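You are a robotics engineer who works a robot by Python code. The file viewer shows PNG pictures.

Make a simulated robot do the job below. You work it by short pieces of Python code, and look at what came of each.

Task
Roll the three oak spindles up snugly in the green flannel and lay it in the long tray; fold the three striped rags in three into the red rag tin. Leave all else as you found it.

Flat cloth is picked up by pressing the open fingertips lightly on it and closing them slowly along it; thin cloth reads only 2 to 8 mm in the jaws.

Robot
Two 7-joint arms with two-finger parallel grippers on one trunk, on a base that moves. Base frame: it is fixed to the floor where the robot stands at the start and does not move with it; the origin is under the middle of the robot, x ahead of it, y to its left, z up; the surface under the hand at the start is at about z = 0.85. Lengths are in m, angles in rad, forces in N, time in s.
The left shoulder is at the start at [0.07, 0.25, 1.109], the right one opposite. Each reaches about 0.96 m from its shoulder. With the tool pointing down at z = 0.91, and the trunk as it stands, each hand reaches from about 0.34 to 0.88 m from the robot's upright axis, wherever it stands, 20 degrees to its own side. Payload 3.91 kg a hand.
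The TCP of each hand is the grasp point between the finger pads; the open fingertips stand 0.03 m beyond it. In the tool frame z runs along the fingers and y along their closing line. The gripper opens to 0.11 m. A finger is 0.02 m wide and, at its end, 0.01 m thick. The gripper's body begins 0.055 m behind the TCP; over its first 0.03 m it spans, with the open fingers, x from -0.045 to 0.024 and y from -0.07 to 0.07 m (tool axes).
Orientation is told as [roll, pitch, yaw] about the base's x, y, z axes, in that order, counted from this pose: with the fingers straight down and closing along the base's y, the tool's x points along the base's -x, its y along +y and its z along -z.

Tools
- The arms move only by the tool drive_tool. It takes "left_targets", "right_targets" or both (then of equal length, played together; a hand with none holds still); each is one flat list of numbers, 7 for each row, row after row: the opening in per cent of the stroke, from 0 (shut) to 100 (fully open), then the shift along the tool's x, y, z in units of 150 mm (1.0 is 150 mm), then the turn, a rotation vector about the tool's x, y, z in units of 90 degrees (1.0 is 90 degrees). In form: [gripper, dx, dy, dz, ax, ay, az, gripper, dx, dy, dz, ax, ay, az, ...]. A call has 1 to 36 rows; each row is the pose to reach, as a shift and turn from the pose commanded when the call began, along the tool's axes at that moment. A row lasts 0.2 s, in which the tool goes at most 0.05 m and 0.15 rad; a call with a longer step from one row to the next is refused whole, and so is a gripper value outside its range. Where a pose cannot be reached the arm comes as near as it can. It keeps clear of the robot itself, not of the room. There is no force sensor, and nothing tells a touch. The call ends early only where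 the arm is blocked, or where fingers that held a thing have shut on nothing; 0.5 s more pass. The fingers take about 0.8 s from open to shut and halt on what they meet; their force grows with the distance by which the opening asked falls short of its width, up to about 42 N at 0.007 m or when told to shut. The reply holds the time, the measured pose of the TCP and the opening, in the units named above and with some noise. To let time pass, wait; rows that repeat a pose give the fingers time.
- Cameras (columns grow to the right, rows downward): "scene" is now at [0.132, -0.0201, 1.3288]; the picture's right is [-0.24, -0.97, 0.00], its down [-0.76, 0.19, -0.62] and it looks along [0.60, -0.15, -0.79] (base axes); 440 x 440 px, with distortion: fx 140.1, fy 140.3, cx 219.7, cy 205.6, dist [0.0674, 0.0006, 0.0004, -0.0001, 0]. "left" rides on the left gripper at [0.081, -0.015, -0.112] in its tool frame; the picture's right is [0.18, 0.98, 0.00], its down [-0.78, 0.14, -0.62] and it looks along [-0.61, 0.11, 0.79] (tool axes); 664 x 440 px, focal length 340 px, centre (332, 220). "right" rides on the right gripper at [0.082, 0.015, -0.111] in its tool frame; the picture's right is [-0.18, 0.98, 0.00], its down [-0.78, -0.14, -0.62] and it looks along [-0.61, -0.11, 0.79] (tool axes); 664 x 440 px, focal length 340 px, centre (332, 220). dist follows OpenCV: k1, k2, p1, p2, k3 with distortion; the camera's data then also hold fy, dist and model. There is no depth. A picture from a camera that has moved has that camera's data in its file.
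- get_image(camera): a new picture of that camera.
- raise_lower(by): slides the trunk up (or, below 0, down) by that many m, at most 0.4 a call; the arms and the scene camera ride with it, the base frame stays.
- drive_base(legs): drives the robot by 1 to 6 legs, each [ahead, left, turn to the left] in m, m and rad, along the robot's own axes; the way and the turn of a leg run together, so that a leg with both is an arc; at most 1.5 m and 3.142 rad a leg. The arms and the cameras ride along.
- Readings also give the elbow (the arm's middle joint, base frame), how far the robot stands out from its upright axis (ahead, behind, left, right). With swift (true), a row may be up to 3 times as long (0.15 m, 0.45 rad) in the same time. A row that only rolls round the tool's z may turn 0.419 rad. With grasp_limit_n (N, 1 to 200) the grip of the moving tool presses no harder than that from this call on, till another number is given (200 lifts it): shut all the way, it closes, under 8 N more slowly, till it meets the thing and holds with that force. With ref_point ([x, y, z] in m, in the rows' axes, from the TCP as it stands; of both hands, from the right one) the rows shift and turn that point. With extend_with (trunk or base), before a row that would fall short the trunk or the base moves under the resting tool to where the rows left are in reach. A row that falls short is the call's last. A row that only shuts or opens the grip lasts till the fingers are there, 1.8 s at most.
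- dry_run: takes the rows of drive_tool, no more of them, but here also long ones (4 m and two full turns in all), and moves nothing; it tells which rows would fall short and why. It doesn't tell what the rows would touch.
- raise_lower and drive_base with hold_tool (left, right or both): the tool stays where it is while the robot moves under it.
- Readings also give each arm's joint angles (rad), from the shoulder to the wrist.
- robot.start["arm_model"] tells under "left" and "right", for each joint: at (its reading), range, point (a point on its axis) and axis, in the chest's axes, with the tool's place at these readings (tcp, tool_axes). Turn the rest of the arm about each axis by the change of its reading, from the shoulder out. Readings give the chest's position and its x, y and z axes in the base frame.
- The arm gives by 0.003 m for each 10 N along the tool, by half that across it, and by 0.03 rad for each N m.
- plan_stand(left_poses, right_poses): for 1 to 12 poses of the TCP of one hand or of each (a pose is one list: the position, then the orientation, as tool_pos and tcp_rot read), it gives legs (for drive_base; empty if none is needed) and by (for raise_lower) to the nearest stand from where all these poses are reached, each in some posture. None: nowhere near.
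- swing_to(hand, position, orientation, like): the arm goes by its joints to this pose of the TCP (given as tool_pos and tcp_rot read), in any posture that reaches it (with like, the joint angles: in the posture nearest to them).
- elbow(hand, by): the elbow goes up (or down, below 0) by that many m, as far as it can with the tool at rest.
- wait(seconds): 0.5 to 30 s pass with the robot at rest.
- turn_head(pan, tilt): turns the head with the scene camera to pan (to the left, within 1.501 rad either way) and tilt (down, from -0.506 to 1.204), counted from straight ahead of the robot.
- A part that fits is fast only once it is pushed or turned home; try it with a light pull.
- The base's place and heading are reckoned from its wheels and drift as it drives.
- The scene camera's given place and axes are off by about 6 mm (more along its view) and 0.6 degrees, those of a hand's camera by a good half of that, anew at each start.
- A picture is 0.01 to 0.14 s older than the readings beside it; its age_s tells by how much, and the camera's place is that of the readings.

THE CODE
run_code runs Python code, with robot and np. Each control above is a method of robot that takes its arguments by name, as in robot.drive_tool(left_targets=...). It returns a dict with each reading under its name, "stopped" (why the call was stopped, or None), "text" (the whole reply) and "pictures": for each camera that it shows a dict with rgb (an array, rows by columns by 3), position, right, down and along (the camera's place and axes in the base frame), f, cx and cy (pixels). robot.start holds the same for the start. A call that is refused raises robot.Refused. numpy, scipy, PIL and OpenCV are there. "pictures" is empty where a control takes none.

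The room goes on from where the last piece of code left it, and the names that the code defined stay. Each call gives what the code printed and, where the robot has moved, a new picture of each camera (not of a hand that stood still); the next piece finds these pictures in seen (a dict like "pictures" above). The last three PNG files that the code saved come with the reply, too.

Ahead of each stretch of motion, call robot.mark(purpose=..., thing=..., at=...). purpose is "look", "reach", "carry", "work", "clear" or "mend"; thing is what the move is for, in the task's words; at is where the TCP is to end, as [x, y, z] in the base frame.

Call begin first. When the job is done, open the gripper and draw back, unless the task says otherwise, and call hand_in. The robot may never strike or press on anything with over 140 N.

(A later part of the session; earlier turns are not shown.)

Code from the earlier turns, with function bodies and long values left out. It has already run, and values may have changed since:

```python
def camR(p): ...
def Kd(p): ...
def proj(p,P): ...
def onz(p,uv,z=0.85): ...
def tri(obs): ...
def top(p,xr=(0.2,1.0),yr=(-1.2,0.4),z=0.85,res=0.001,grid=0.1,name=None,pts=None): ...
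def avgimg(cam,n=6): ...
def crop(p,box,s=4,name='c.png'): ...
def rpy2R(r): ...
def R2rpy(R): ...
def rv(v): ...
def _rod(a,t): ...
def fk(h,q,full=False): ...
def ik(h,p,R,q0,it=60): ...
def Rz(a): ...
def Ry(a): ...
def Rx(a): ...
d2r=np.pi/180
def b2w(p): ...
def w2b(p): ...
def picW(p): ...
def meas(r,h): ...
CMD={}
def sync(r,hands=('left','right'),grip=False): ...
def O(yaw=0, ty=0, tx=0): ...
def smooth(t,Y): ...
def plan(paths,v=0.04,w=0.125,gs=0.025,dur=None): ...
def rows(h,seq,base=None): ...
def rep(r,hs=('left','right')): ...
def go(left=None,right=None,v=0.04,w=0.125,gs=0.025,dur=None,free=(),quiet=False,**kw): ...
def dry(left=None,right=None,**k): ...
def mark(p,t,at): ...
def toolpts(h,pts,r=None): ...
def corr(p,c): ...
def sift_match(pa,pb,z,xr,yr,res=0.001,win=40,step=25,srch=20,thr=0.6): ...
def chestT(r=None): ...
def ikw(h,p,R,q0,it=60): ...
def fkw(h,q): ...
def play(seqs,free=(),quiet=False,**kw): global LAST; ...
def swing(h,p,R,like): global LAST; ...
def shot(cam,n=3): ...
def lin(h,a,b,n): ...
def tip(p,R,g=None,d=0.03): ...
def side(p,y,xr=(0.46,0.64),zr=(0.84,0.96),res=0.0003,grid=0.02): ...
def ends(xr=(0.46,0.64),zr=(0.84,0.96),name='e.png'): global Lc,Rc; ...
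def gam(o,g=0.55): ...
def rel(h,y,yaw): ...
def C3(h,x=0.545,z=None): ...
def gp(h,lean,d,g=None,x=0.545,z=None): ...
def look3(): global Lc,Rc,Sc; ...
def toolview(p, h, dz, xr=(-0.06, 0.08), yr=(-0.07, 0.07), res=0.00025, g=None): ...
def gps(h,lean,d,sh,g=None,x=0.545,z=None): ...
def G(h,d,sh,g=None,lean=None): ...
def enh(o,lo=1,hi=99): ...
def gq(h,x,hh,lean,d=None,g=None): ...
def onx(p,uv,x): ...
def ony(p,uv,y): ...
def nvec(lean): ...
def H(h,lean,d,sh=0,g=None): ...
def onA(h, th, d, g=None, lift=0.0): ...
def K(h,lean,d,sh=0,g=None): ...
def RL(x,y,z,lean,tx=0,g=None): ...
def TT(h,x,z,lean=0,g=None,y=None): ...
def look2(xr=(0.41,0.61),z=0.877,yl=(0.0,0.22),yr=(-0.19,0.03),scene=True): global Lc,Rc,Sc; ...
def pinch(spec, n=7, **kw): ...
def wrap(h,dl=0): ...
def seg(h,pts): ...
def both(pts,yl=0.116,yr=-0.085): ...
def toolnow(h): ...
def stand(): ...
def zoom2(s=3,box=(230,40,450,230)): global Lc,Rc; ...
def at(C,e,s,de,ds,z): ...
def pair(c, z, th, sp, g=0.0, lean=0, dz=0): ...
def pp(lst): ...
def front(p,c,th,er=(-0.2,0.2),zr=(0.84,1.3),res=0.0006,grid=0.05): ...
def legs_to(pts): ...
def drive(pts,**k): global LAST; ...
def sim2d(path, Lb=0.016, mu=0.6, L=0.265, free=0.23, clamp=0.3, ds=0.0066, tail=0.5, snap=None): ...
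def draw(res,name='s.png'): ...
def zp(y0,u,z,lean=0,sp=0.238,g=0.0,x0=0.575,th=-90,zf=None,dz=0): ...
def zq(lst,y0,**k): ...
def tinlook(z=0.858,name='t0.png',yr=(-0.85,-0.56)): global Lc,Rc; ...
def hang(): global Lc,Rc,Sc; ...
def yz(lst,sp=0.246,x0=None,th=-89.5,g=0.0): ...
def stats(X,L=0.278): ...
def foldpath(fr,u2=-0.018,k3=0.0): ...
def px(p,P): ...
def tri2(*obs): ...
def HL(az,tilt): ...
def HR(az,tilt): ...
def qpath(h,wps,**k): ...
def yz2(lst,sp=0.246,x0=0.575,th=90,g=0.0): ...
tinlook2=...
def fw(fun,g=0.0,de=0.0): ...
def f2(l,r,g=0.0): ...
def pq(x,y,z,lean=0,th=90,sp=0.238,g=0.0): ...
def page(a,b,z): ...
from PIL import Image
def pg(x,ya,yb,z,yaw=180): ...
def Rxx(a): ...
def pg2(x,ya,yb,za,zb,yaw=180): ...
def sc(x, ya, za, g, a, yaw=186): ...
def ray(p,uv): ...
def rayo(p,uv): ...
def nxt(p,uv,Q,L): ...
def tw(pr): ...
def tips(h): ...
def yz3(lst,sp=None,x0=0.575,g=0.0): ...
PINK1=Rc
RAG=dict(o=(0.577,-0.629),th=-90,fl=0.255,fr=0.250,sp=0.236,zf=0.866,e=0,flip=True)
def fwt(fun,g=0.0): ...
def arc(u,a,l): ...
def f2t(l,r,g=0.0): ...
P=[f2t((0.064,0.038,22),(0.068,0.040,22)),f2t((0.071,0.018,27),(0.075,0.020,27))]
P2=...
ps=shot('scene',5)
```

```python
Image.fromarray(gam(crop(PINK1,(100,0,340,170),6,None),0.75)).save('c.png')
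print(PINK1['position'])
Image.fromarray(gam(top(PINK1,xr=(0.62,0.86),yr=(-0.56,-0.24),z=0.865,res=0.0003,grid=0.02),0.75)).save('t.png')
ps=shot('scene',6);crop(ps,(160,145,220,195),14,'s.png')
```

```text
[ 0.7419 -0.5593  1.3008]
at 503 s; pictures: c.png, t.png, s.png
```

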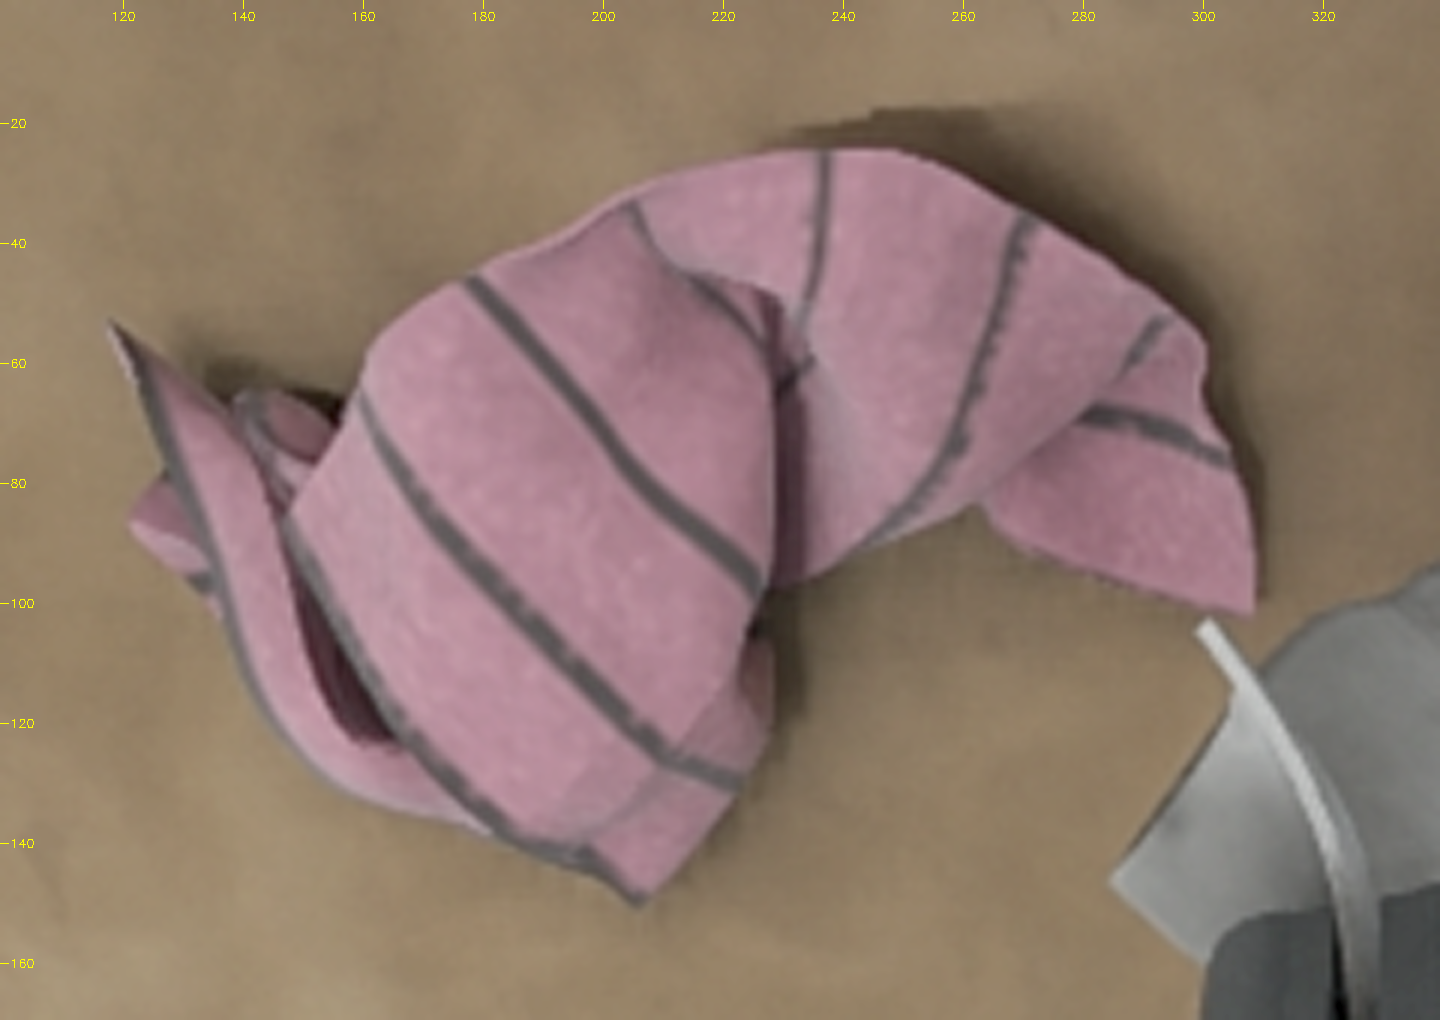

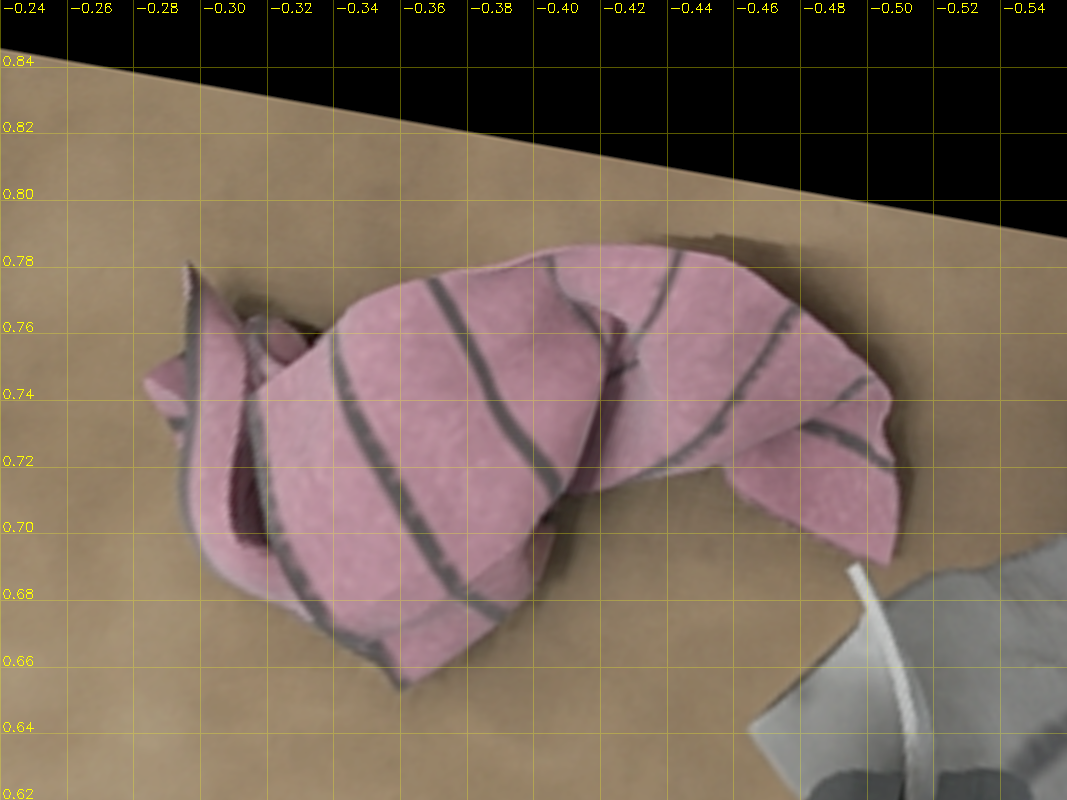

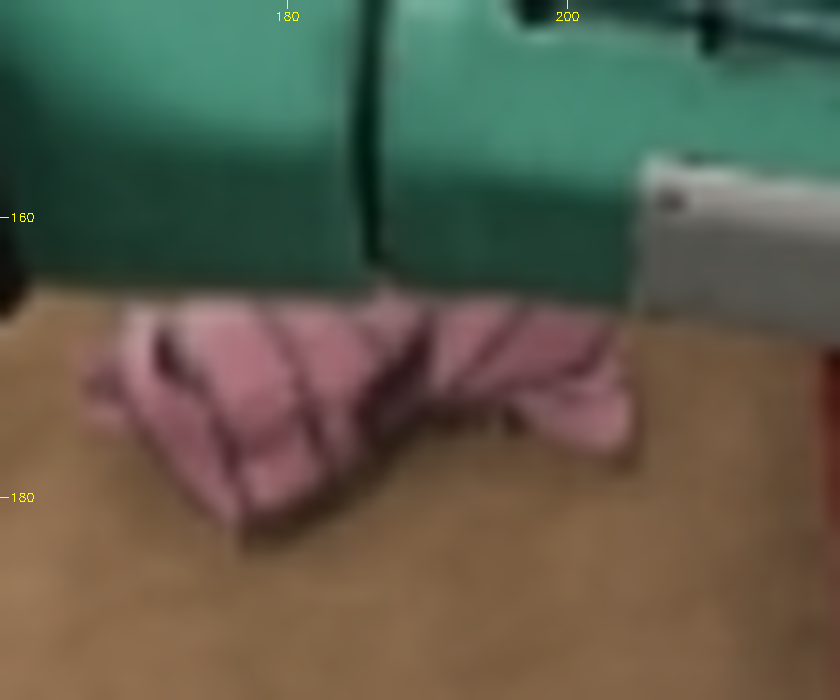

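```python
mark('reach','pink striped rag',[0.68,-0.26,1.05])
Lw=[tip([0.462,-0.725,0.985],O(0),0.03),tip([0.52,-0.56,1.03],O(0),0.04),tip([0.64,-0.38,1.04],O(0),0.04)]
Rw=[tip([0.695,-0.735,0.985],O(180)@Ry(8*d2r),0.03),tip([0.71,-0.67,1.02],O(180),0.04),tip([0.73,-0.60,1.03],O(180),0.04)]
Lw2=[tip([0.70,-0.255,1.0],O(0),0.04)];Rw2=[tip([0.735,-0.56,0.99],O(180),0.04)]
r=dry(left=Lw+Lw2,right=Rw+Rw2)
r=go(left=Lw,right=Rw,v=0.04)
L1=shot('left',3);R1=shot('right',3)
r=go(left=Lw2,right=Rw2,v=0.035)
L2=shot('left',3);R2=shot('right',3)
Image.fromarray(gam(np.hstack([L1['rgb'],R1['rgb']]),0.75)).save('a.png')
```

```text
16 rows; every row is in reach
t 507.0 rows 12
left pos [ 0.6398 -0.3808  1.0716] err mm [-0.2 -0.8  1.6] rot err [-0.003 -0.007 -0.001] grip 0.04 q [ 1.66  0.69 -1.59  1.6   1.64 -1.6   0.98]
right pos [ 0.7305 -0.6008  1.0602] err mm [ 0.5 -0.8  0.2] rot err [-0.005 -0.002 -0.   ] grip 0.04 q [ 1.62  0.06 -1.58  0.87  1.61 -1.6  -2.4 ]
t 508.4 rows 5
left pos [ 0.6996 -0.2543  1.0316] err mm [-0.4  0.7  1.6] rot err [-0.005 -0.005 -0.001] grip 0.04 q [ 1.59  0.8  -1.6   1.37  1.59 -1.55  0.64]
right pos [ 0.7352 -0.5605  1.0202] err mm [ 0.2 -0.5  0.2] rot err [-0.007 -0.002 -0.   ] grip 0.04 q [ 1.56 -0.04 -1.59  0.75  1.57 -1.55 -2.42]
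at 508 s; pictures: scene, right, left, a.png
```

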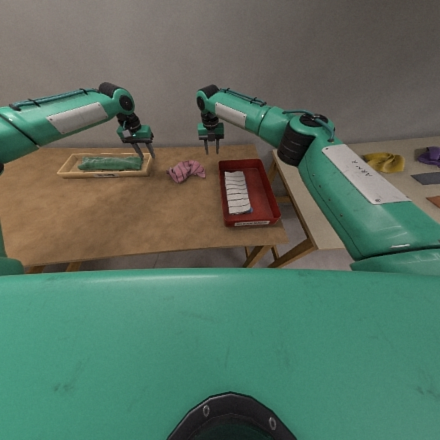

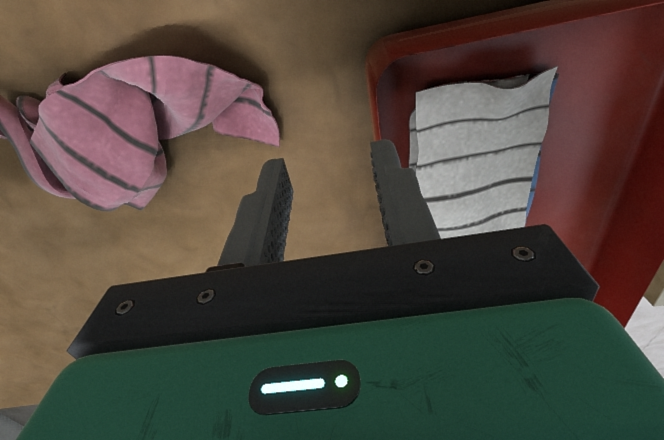

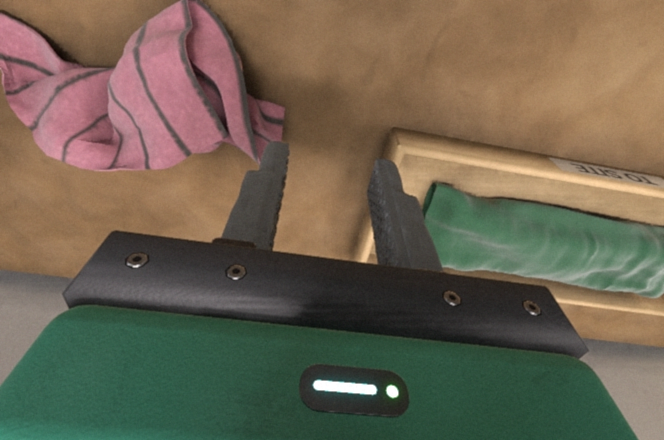

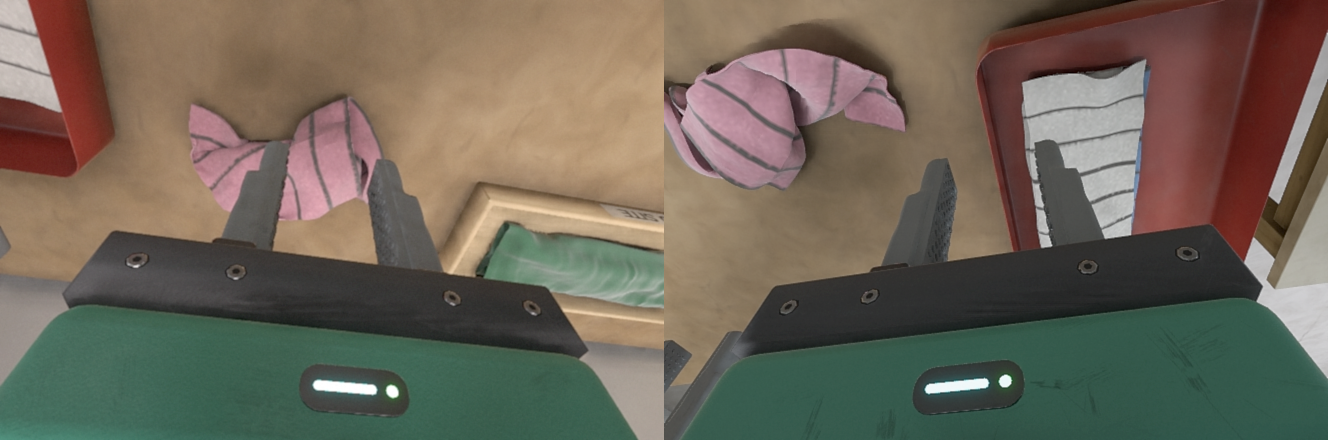

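```python
Image.fromarray(gam(crop(L2,(0,0,310,190),5,None),0.8)).save('a.png')
Image.fromarray(gam(crop(R2,(0,30,310,220),5,None),0.75)).save('b.png')
Image.fromarray(gam(crop(L1,(170,80,400,230),6,None),0.9)).save('c.png')
```

```text
at 508 s; pictures: a.png, b.png, c.png
```

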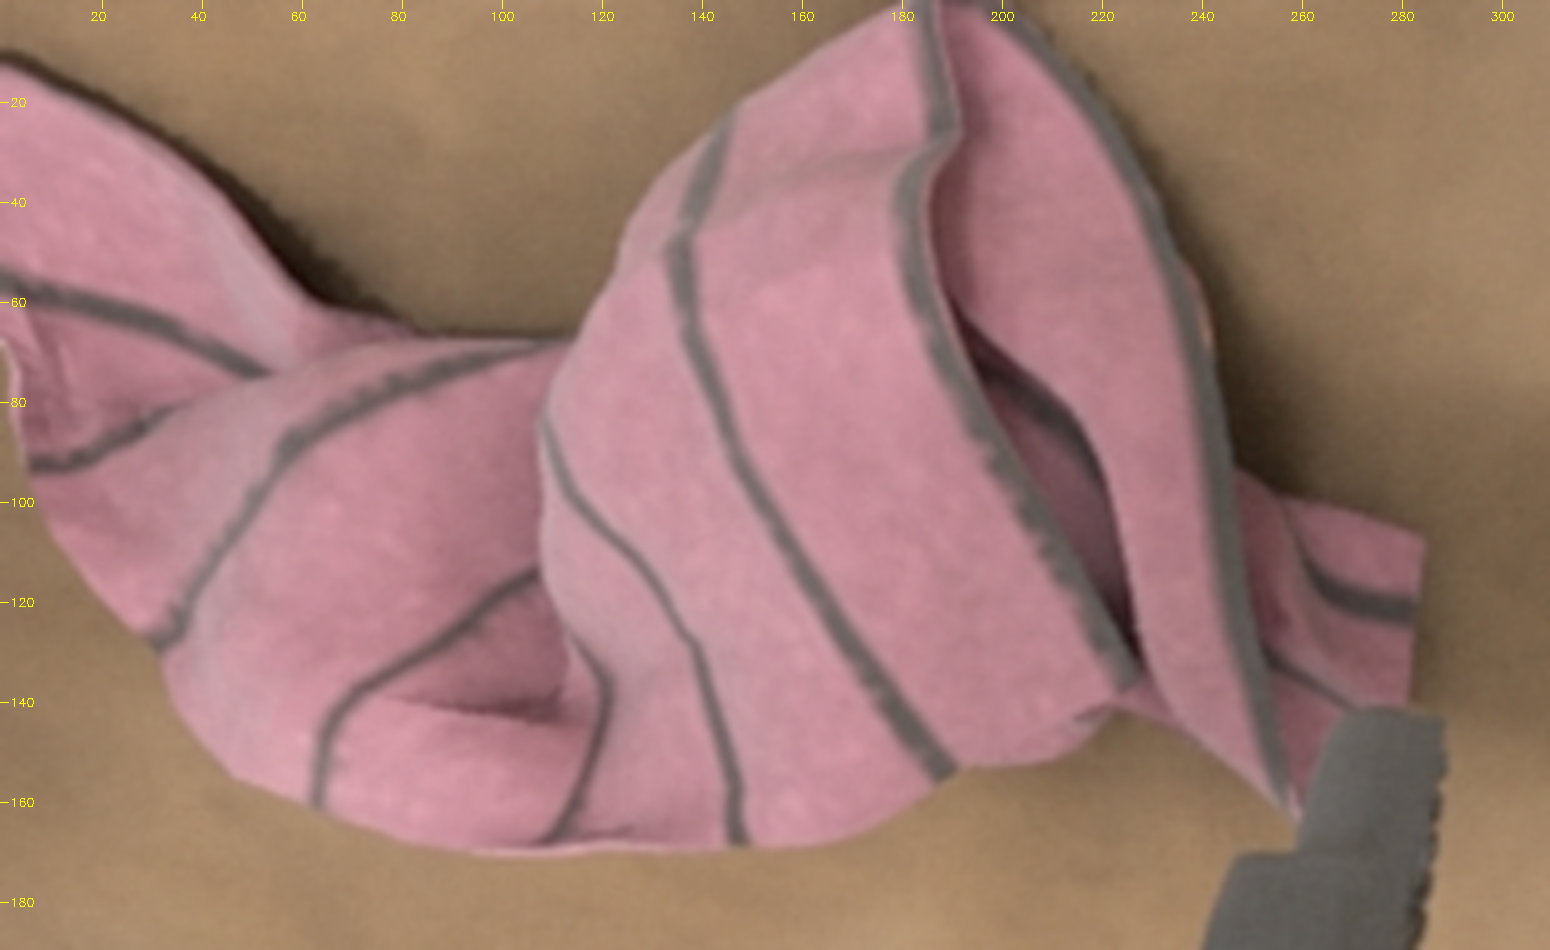

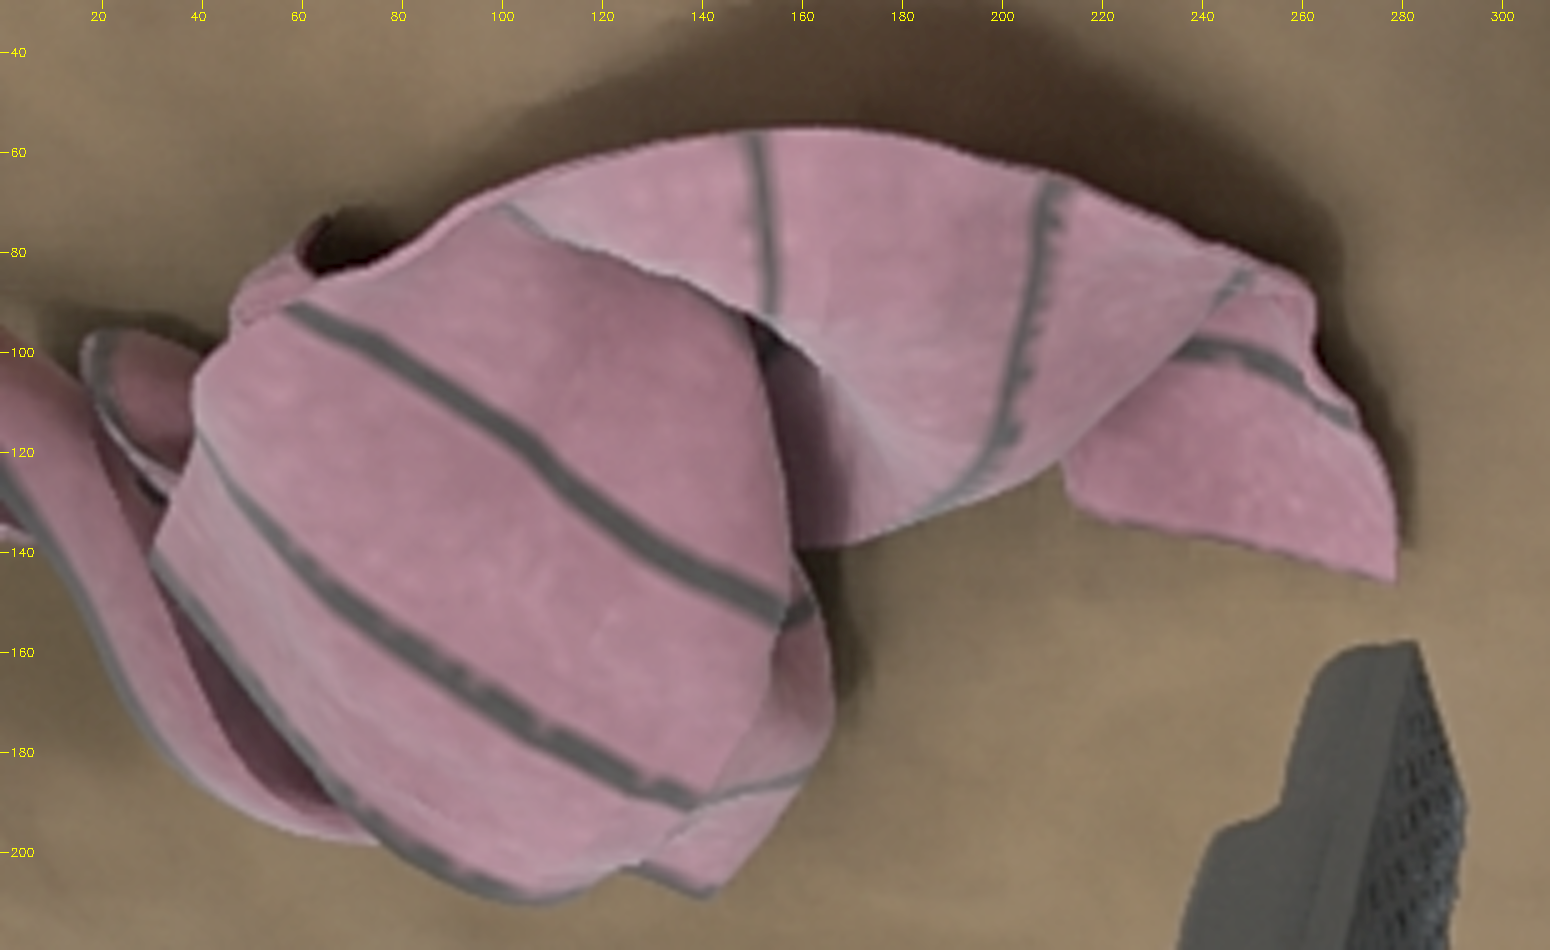

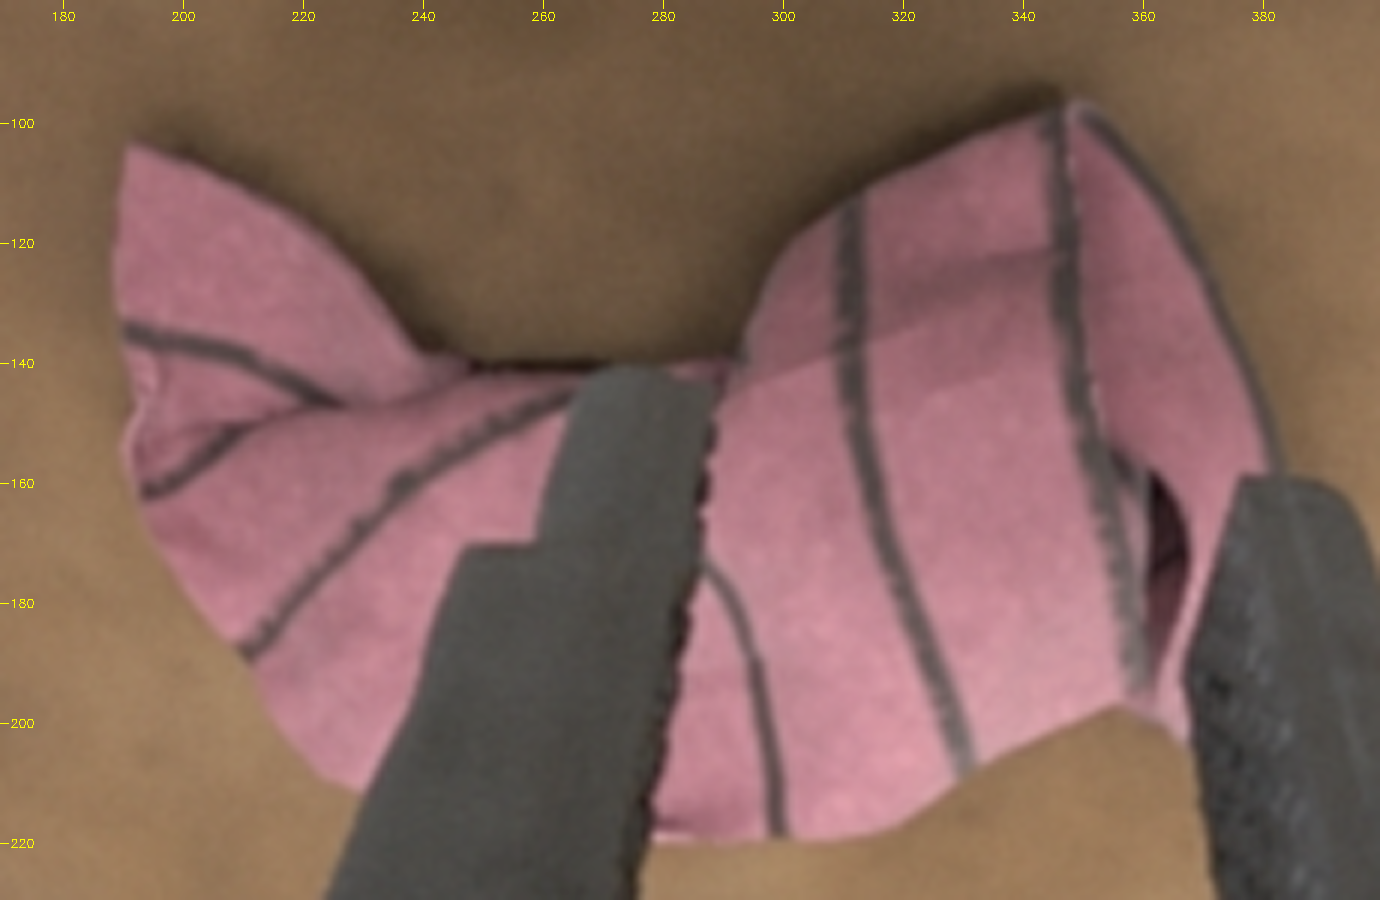

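```python
E={
'P2':[(L2,(227,135)),(R2,(29,141)),(L1,(360,195)),(PINK1,(146.5,86))],
's1':[(L2,(189,154)),(R2,(38,115)),(L1,(330.5,208)),(PINK1,(159,64))],
's2':[(L2,(147,168)),(R2,(58,91)),(L1,(299.5,219)),(PINK1,(177,46))],
's3':[(L2,(108,169)),(R2,(99,70)),(PINK1,(204,33))],
's4':[(L2,(63,161)),(R2,(150,56)),(PINK1,(237,24.5))],
's5':[(L2,(31,128)),(R2,(210,65)),(L1,(210,189)),(PINK1,(270,35))],
's6':[(L2,(5,93)),(R2,(250,83)),(L1,(193.5,162)),(PINK1,(293.5,52))],
's7':[(R2,(271,114)),(L1,(190,134)),(PINK1,(304,76))],
'P3':[(R2,(278.5,145.5)),(L1,(191,103)),(PINK1,(308.5,101.5))],
'P1':[(L2,(259,164)),(PINK1,(117.5,53))],
'P4':[(L2,(284.5,107)),(PINK1,(120.5,86.5))],
'nose':[(R2,(142,208)),(L1,(346,98)),(PINK1,(206,150))],
's1b':[(L2,(136,48)),(R2,(139,190)),(L1,(311,138)),(PINK1,(211,126))],
's0b':[(L2,(182,33)),(R2,(108,209)),(PINK1,(187,139))],
}
PK={}
for k,ob in E.items():
    X,res=tri(ob);PK[k]=X;print(k,X,[float(np.round(np.linalg.norm(x),1)) for x in res])
ks=['P2','s1','s2','s3','s4','s5','s6','s7','P3']
print([float(np.linalg.norm(PK[a]-PK[b]).round(3)) for a,b in zip(ks,ks[1:])])
```

```text
P2 [ 0.7442 -0.3299  0.8933] [2.1, 2.2, 2.6, 2.6]
s1 [ 0.7624 -0.3574  0.9002] [1.5, 1.8, 1.6, 1.9]
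s2 [ 0.7756 -0.3877  0.9085] [1.6, 3.3, 1.9, 2.8]
s3 [ 0.7822 -0.4194  0.9057] [3.4, 3.2, 2.8]
s4 [ 0.7835 -0.4546  0.9032] [2.6, 2.3, 2.5]
s5 [ 0.7693 -0.483   0.8882] [1.1, 2.9, 1.9, 2.3]
s6 [ 0.7493 -0.5026  0.8752] [0.4, 2.4, 1.3, 2.2]
s7 [ 0.7221 -0.508   0.8666] [3.1, 3.0, 1.8]
P3 [ 0.6924 -0.5062  0.8621] [1.9, 2.8, 1.5]
P1 [ 0.7789 -0.3038  0.8751] [2.7, 2.7]
P4 [ 0.7379 -0.2843  0.8572] [12.7, 10.3]
nose [ 0.6575 -0.3636  0.8721] [1.9, 3.0, 1.7]
s1b [ 0.6901 -0.3891  0.8953] [4.7, 2.7, 3.3, 3.2]
s0b [ 0.6768 -0.3558  0.8959] [0.3, 0.5, 0.2]
[0.034, 0.034, 0.033, 0.035, 0.035, 0.031, 0.029, 0.03]
at 508 s; pictures: none, as the robot has not moved
```

```python
def scp(h,P,az,a,g,side=None):
    # P: inner tip edge of the lower finger; body toward azimuth az, tilt a. side=+1: lower finger is tool +y
    s=side if side is not None else 1
    d=np.array([np.cos(az*d2r),np.sin(az*d2r),0]);A=a*d2r
    z=-np.sin(A)*d+np.array([0,0,-np.cos(A)]);lo=np.cos(A)*d+np.array([0,0,-np.sin(A)])
    y=s*lo;x=np.cross(y,z);R=np.c_[x,y,z]
    return tip(np.array(P,float)-lo*g/2,R,g)
Gp=PK['P2']+0.015*np.array([0.55,-0.83,0.2])
for az,a in ((50,48),(55,42),(60,45)):
    R=scp('left',Gp,az,a,0.04)[1];z=R[:,2]
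    W=[scp('left',Gp-0.03*z+[0,0,0.02],az,a,0.04),scp('left',Gp-0.012*z,az,a,0.04),scp('left',Gp+0.017*z,az,a,0.04)]
    print(az,a,R[:,0].round(2));r=dry(left=W)
```

```text
50 48 [-0.77  0.64  0.  ]
12 rows; left hand would fall short: row 8, 9, 10, 11, 12 (row 8: the arm is stretched; short by 0.008 m and 0.07 rad; the last pose is in reach with the trunk moved by -0.1 m; with extend_with the robot looks for a place from which the rows are in reach)
55 42 [-0.82  0.57 -0.  ]
11 rows; left hand would fall short: row 9, 10 (row 9: joint 4 at its end (1 is at the shoulder); short by 0.008 m and 0.017 rad; another posture of the arm reaches the last pose; with extend_with the robot looks for a place from which the rows are in reach)
60 45 [-0.87  0.5   0.  ]
11 rows; every row is in reach
at 508 s; pictures: scene
```

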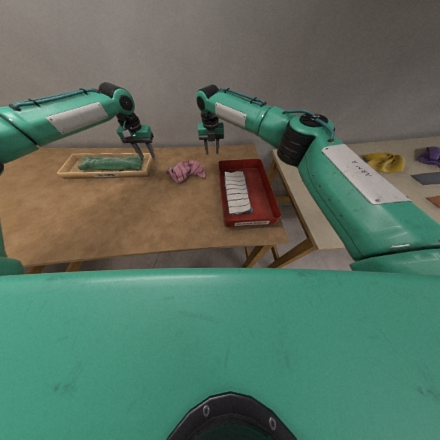

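```python
mark('reach','pink striped rag',[0.76,-0.32,0.92])
r=robot.raise_lower(by=-0.10,hold_tool='both');LAST=r;sync(LAST);print(r['stopped'],r['left_joint angles'],r['right_joint angles'])
az,a=58,45
R=scp('left',Gp,az,a,0.04)[1];z=R[:,2]
W=[scp('left',Gp-0.03*z+[0,0,0.02],az,a,0.04),scp('left',Gp-0.010*z,az,a,0.04)]
r=dry(left=W+[scp('left',Gp+0.017*z,az,a,0.04)])
q=np.array(LAST['left_joint angles'])
for w in W: print(ikw('left',w[0],w[1],q))
```

```text
None [1.747, 0.778, -1.59, 1.335, 1.663, -1.691, 0.63] [1.705, -0.063, -1.569, 0.7, 1.655, -1.665, -2.443]
11 rows; every row is in reach
(array([ 1.5061,  0.2876, -1.1317,  0.2194,  1.8489, -1.9771, -0.4128]), np.float64(0.0014362667677807076), np.float64(0.010540108630974617), np.float64(0.030000000000000027))
(array([ 1.4349,  0.3546, -1.1919,  0.3958,  1.9425, -1.9036, -0.3435]), np.float64(9.511926380738011e-05), np.float64(0.00030934337929462404), np.float64(0.10355656883701014))
at 511 s; pictures: scene
```

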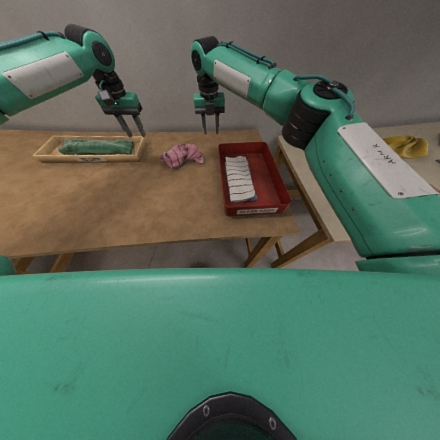

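```python
az,a=60,44
R=scp('left',Gp,az,a,0.04)[1];z=R[:,2]
W=[scp('left',Gp+[-0.012,0.036,0.042],66,32,0.04),scp('left',Gp-0.010*z+[0,0.003,0.002],az,a,0.04)]
for w in W: print(ikw('left',w[0],w[1],q)[0].round(2))
r=dry(left=W)
r=go(left=W,v=0.025)
L3=shot('left',3);R3=shot('right',3)
Image.fromarray(gam(crop(L3,(200,40,460,260),5,None),0.8)).save('a.png')
Image.fromarray(gam(crop(R3,(0,30,200,220),5,None),0.75)).save('b.png')
```

```text
[ 1.5   0.61 -1.35  0.89  1.97 -1.7  -0.01]
[ 1.43  0.4  -1.21  0.49  1.97 -1.86 -0.28]
8 rows; every row is in reach
t 513.3 rows 8
left pos [ 0.7598 -0.3278  0.9411] err mm [ 0.6 -0.1  0.1] rot err [0.004 0.003 0.005] grip 0.04 q [ 1.45  0.44 -1.33  0.53  2.08 -1.82 -0.26]
at 513 s; pictures: scene, left, a.png, b.png
```

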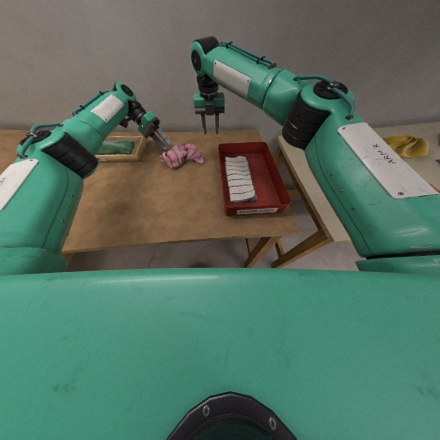

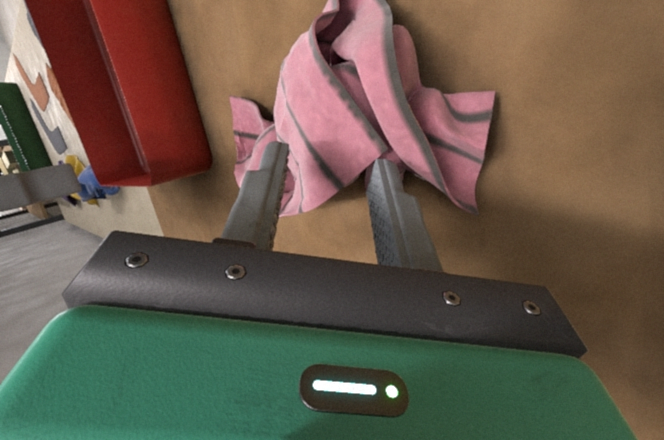

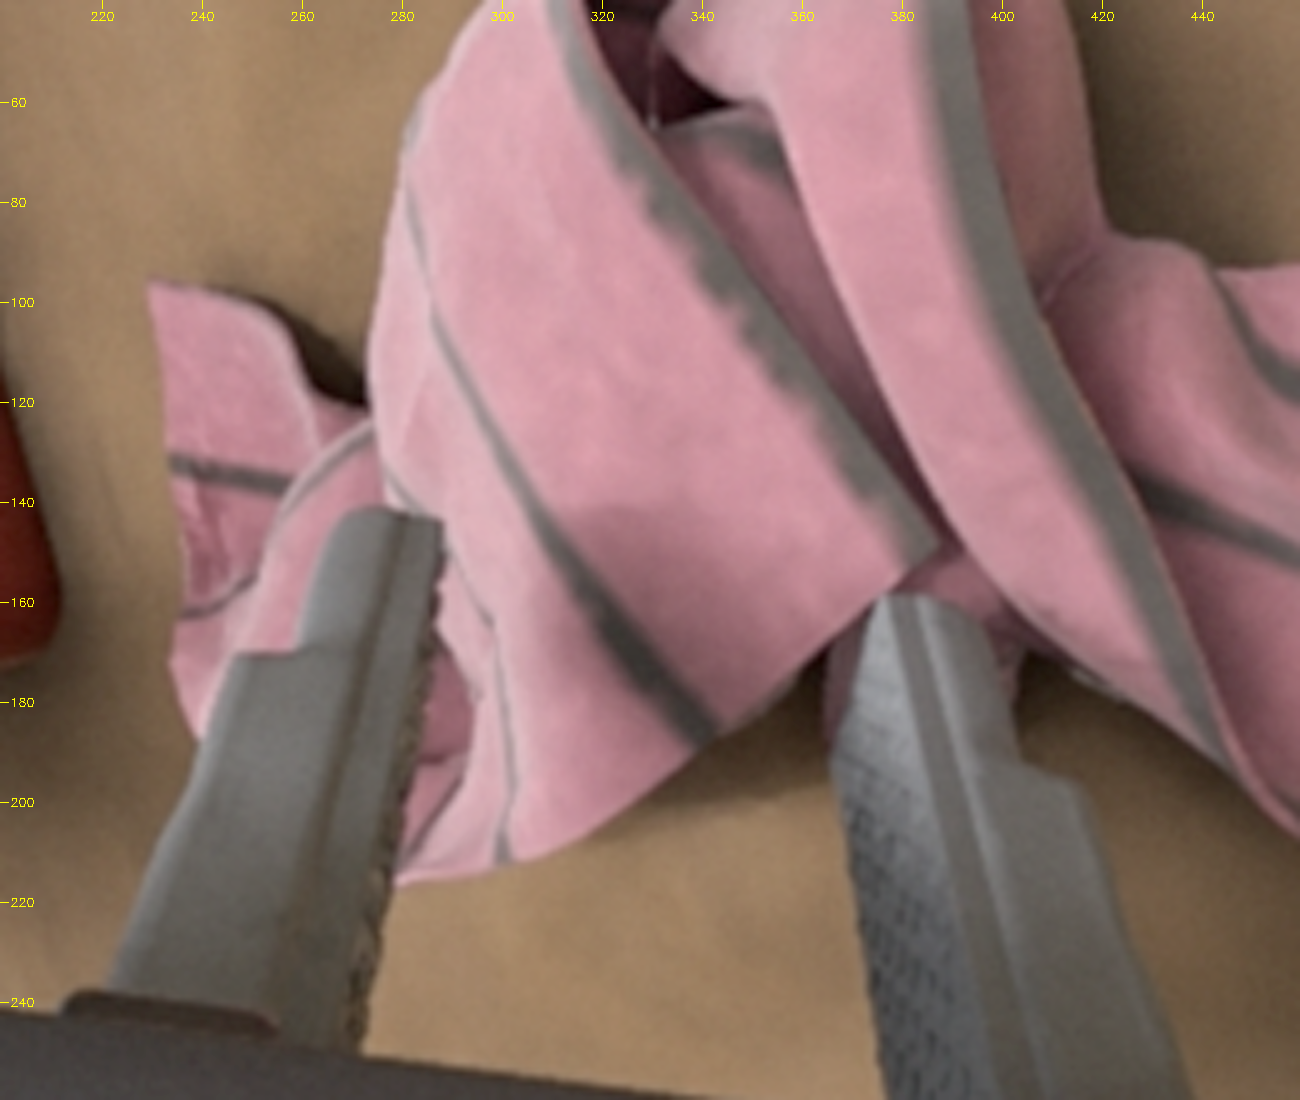

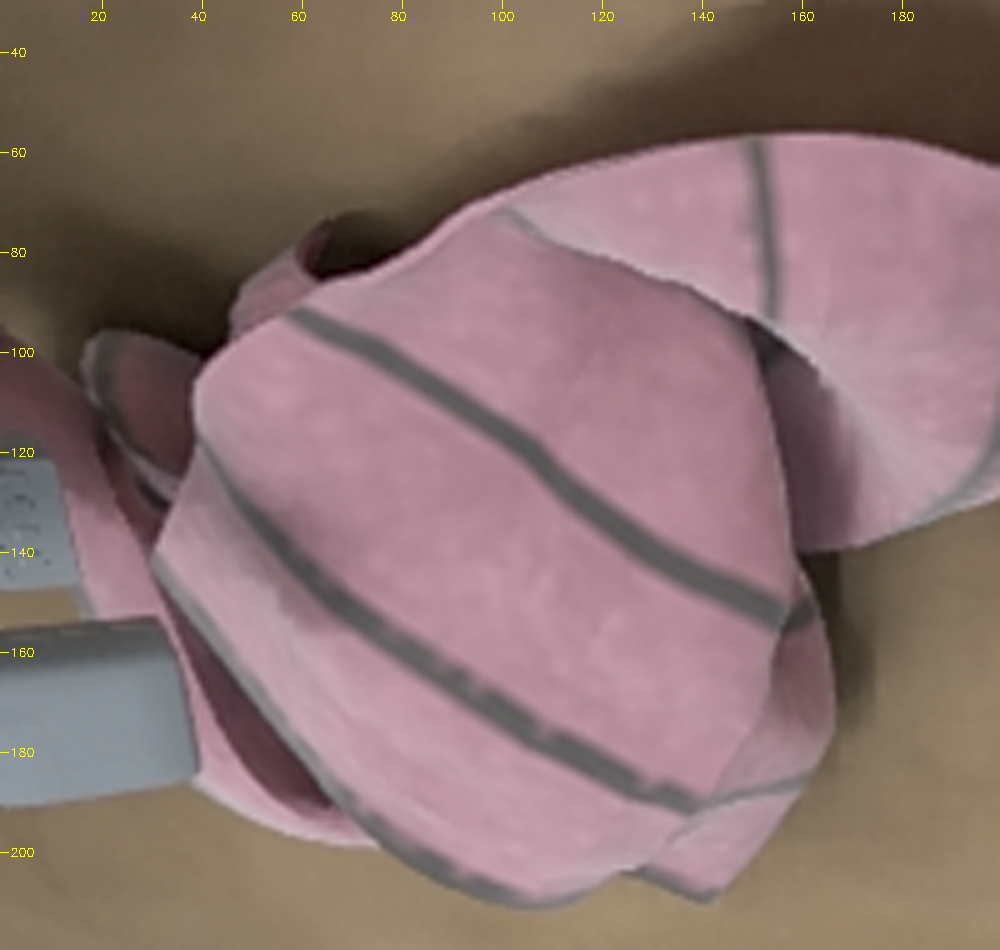

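```python
def intool(h,X):
    p,R,g=CMD[h];return (R.T@(np.array(X)-(p+0.03*R[:,2]))).round(4)
for k,uv in (('P2',(387.5,149)),('s1',(340.5,188.5)),('s2',(300,211.5)),('P3',(229,96)),('P1',(477,211)),('P4',(496,91))):
    ob=[(L3,uv)]+[o for o in E[k] if o[0] is L2 or o[0] is L1]
    X,res=tri(ob);X2,_=tri([(L3,uv)]+[o for o in E[k] if o[0] is R2 or o[0] is PINK1]);print(k,X,intool('left',X),X2,intool('left',X2),[float(np.round(np.linalg.norm(x),1)) for x in res])
print(tri([(L3,(368,190)),(R3,(14,148))]),tri([(L3,(376,159)),(R3,(11,122))]))
p,R,g=CMD['left'];T=p+0.03*R[:,2];print(T+R[:,1]*0.02+R[:,0]*0.01,T+R[:,1]*0.02-R[:,0]*0.01)
```

```text
P2 [ 0.7457 -0.3289  0.8932] [0.0111 0.0276 0.0098] [ 0.7437 -0.3298  0.8917] [0.0124 0.0274 0.0121] [1.0, 1.5, 1.6]
s1 [ 0.763  -0.357   0.9013] [-0.018   0.0107  0.0148] [ 0.7622 -0.3582  0.9004] [-0.0178  0.0103  0.0165] [0.9, 1.4, 0.6]
s2 [ 0.776  -0.3869  0.9098] [-0.0442 -0.0091  0.0222] [ 0.775  -0.3883  0.908 ] [-0.044  -0.0091  0.0247] [0.7, 0.8, 0.9]
P3 [ 0.6929 -0.5035  0.8658] [-0.0305 -0.0811  0.1528] [ 0.6921 -0.5073  0.8633] [-0.0318 -0.0821  0.1572] [0.3, 0.3]
P1 [ 0.7943 -0.3087  0.8437] [-0.0209  0.0921  0.0164] [ 0.7827 -0.2976  0.8688] [-0.0053  0.0774 -0.0043] [1.7, 1.0]
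P4 [ 0.7282 -0.2891  0.8574] [0.0461 0.071  0.0176] [ 0.7374 -0.2854  0.8689] [0.04   0.0686 0.004 ] [1.3, 0.6]
(array([ 0.7537, -0.3323,  0.911 ]), [array([ -5.8, -14.5]), array([-10.7,  -8.3])]) (array([ 0.7549, -0.3332,  0.896 ]), [array([ 3.8, 11. ]), array([7.6, 7.1])])
[ 0.7473 -0.3283  0.9055] [ 0.7646 -0.3383  0.9055]
at 513 s; pictures: none, as the robot has not moved
```

```python
p,R,g=CMD['left'];T0=p+0.03*R[:,2];Rg=R@Rz(20*d2r)
def tl(x,y,z,g,R=None):
    return tip(T0+Rg@np.array([x,y,z]),Rg if R is None else R,g)
W=[tl(0.004,0.009,0.005,0.04),tl(0.004,0.008,0.029,0.04),tl(0.004,-0.006,0.030,0.04)]
r=dry(left=W)
r=go(left=W,v=0.008)
L4=shot('left',3);R4=shot('right',3)
Image.fromarray(gam(crop(L4,(200,40,460,260),5,None),0.8)).save('a.png')
Image.fromarray(gam(crop(R4,(0,30,200,220),5,None),0.75)).save('b.png')
```

```text
5 rows; every row is in reach
t 515.5 rows 9
left pos [ 0.7414 -0.345   0.922 ] err mm [-0.7  0.5 -0.4] rot err [0.005 0.003 0.003] grip 0.04 q [ 1.41  0.5  -1.34  0.72  2.11 -1.74 -0.53]
at 515 s; pictures: scene, left, a.png, b.png
```

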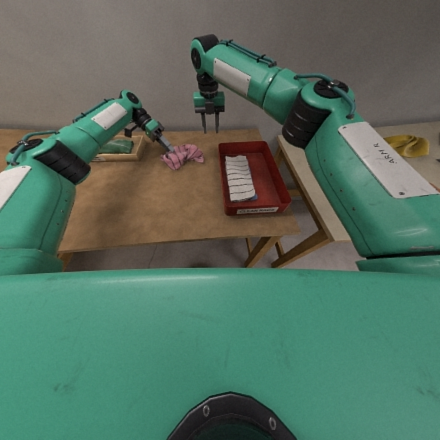

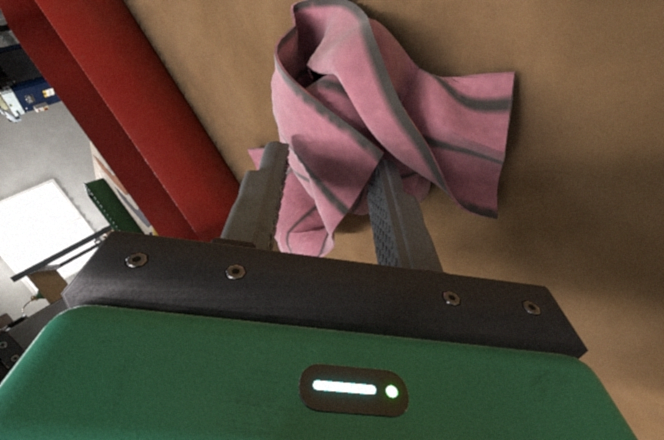

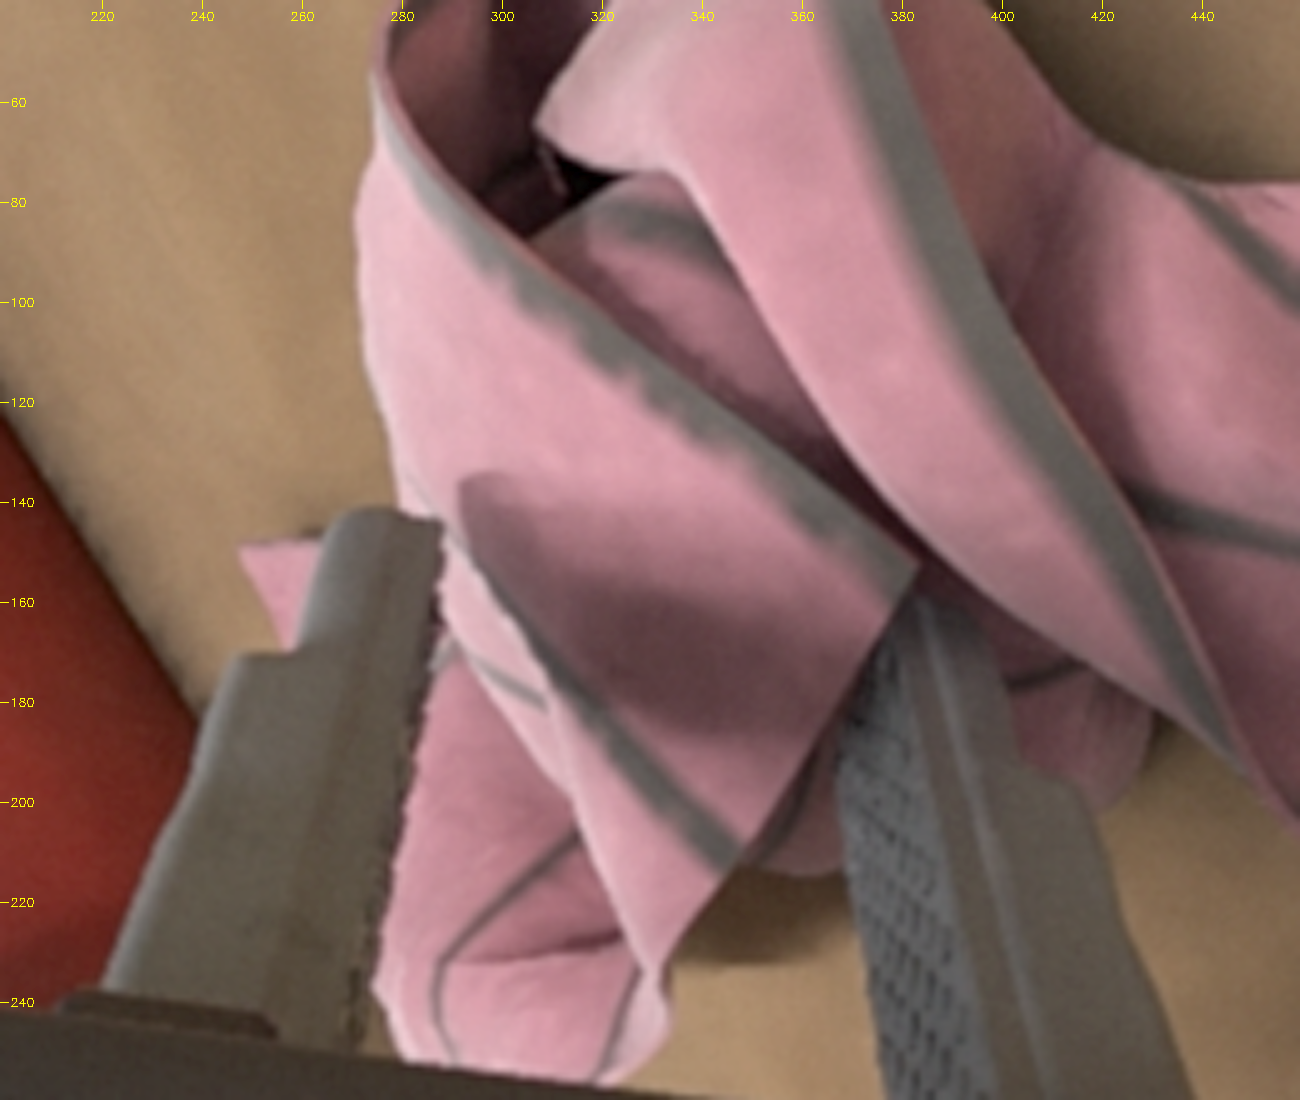

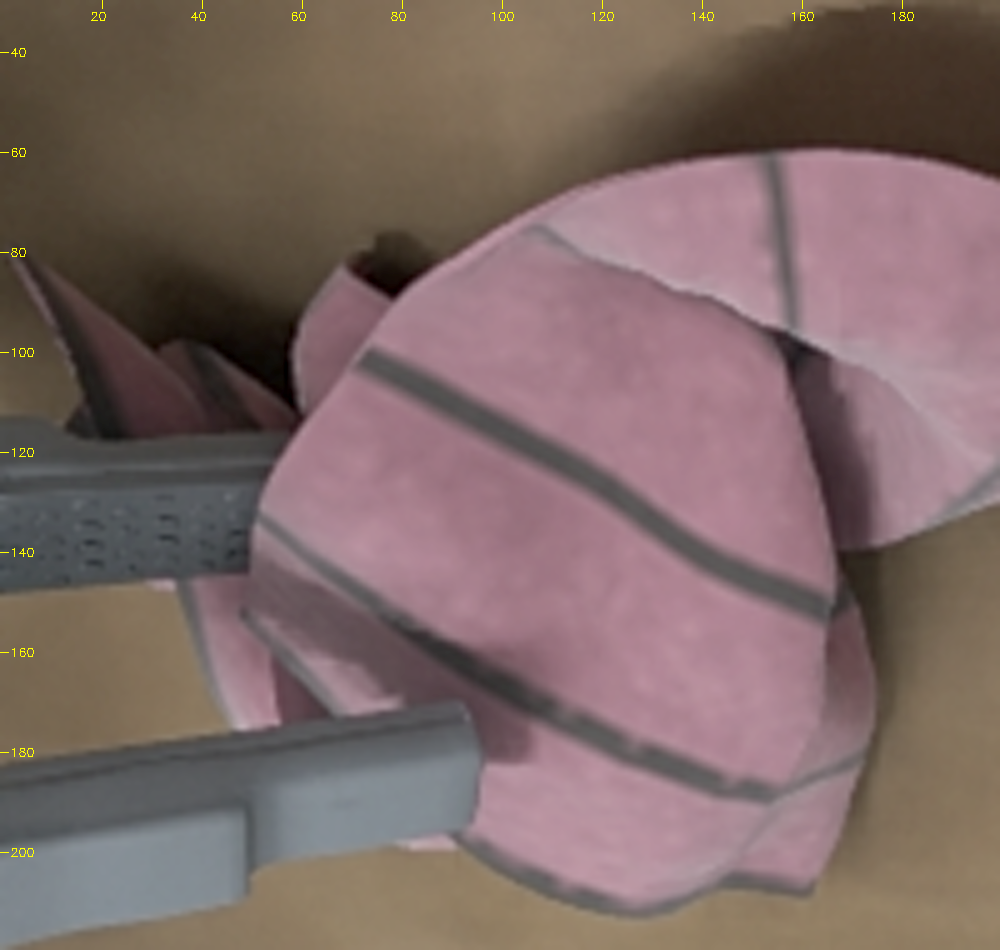

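```python
for k,a_,b_ in (('P2',(383.5,152.5),(48,152)),('s1',(346,212),(51,133))):
    X,res=tri([(L4,a_),(R4,b_)]);print(k,X,intool('left',X),[float(np.round(np.linalg.norm(x),1)) for x in res])
p,R,g=CMD['left'];T=p+0.03*R[:,2]
for s in (0,0.01,0.02):
    print(s,proj(R4,np.array([T+R@[0.01,0.02,-s],T+R@[-0.01,0.02,-s],T+R@[0.01,-0.03,-s],T+R@[-0.01,-0.02,-s]])).round(0).tolist())
```

```text
P2 [ 0.7336 -0.3354  0.8899] [ 0.0206  0.0199 -0.0098] [2.1, 1.4]
s1 [ 0.7512 -0.3616  0.9043] [-0.013   0.0108 -0.0105] [1.8, 1.5]
0 [[62.0, 141.0], [63.0, 124.0], [88.0, 194.0], [85.0, 167.0]]
0.01 [[46.0, 142.0], [46.0, 125.0], [73.0, 197.0], [68.0, 170.0]]
0.02 [[29.0, 144.0], [28.0, 126.0], [56.0, 200.0], [50.0, 172.0]]
at 515 s; pictures: none, as the robot has not moved
```

```python
W=[tl(0.005,-0.003,0.034,0.028),tl(0.005,0.001,0.035,0.013),tl(0.005,0.005,0.035,0.0)]
r=go(left=W,v=0.008,gs=0.010)
L4=shot('left',3);R4=shot('right',3)
Image.fromarray(gam(crop(L4,(200,40,460,260),4,None),0.8)).save('a.png')
Image.fromarray(gam(crop(R4,(0,30,200,220),4,None),0.75)).save('b.png')
```

```text
t 516.8 rows 4
left pos [ 0.7464 -0.3432  0.9109] err mm [-0.4  0.1 -0.5] rot err [-0.     0.004  0.002] grip 0.0027 q [ 1.4   0.48 -1.33  0.66  2.1  -1.75 -0.57]
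at 517 s; pictures: scene, left, a.png, b.png
```

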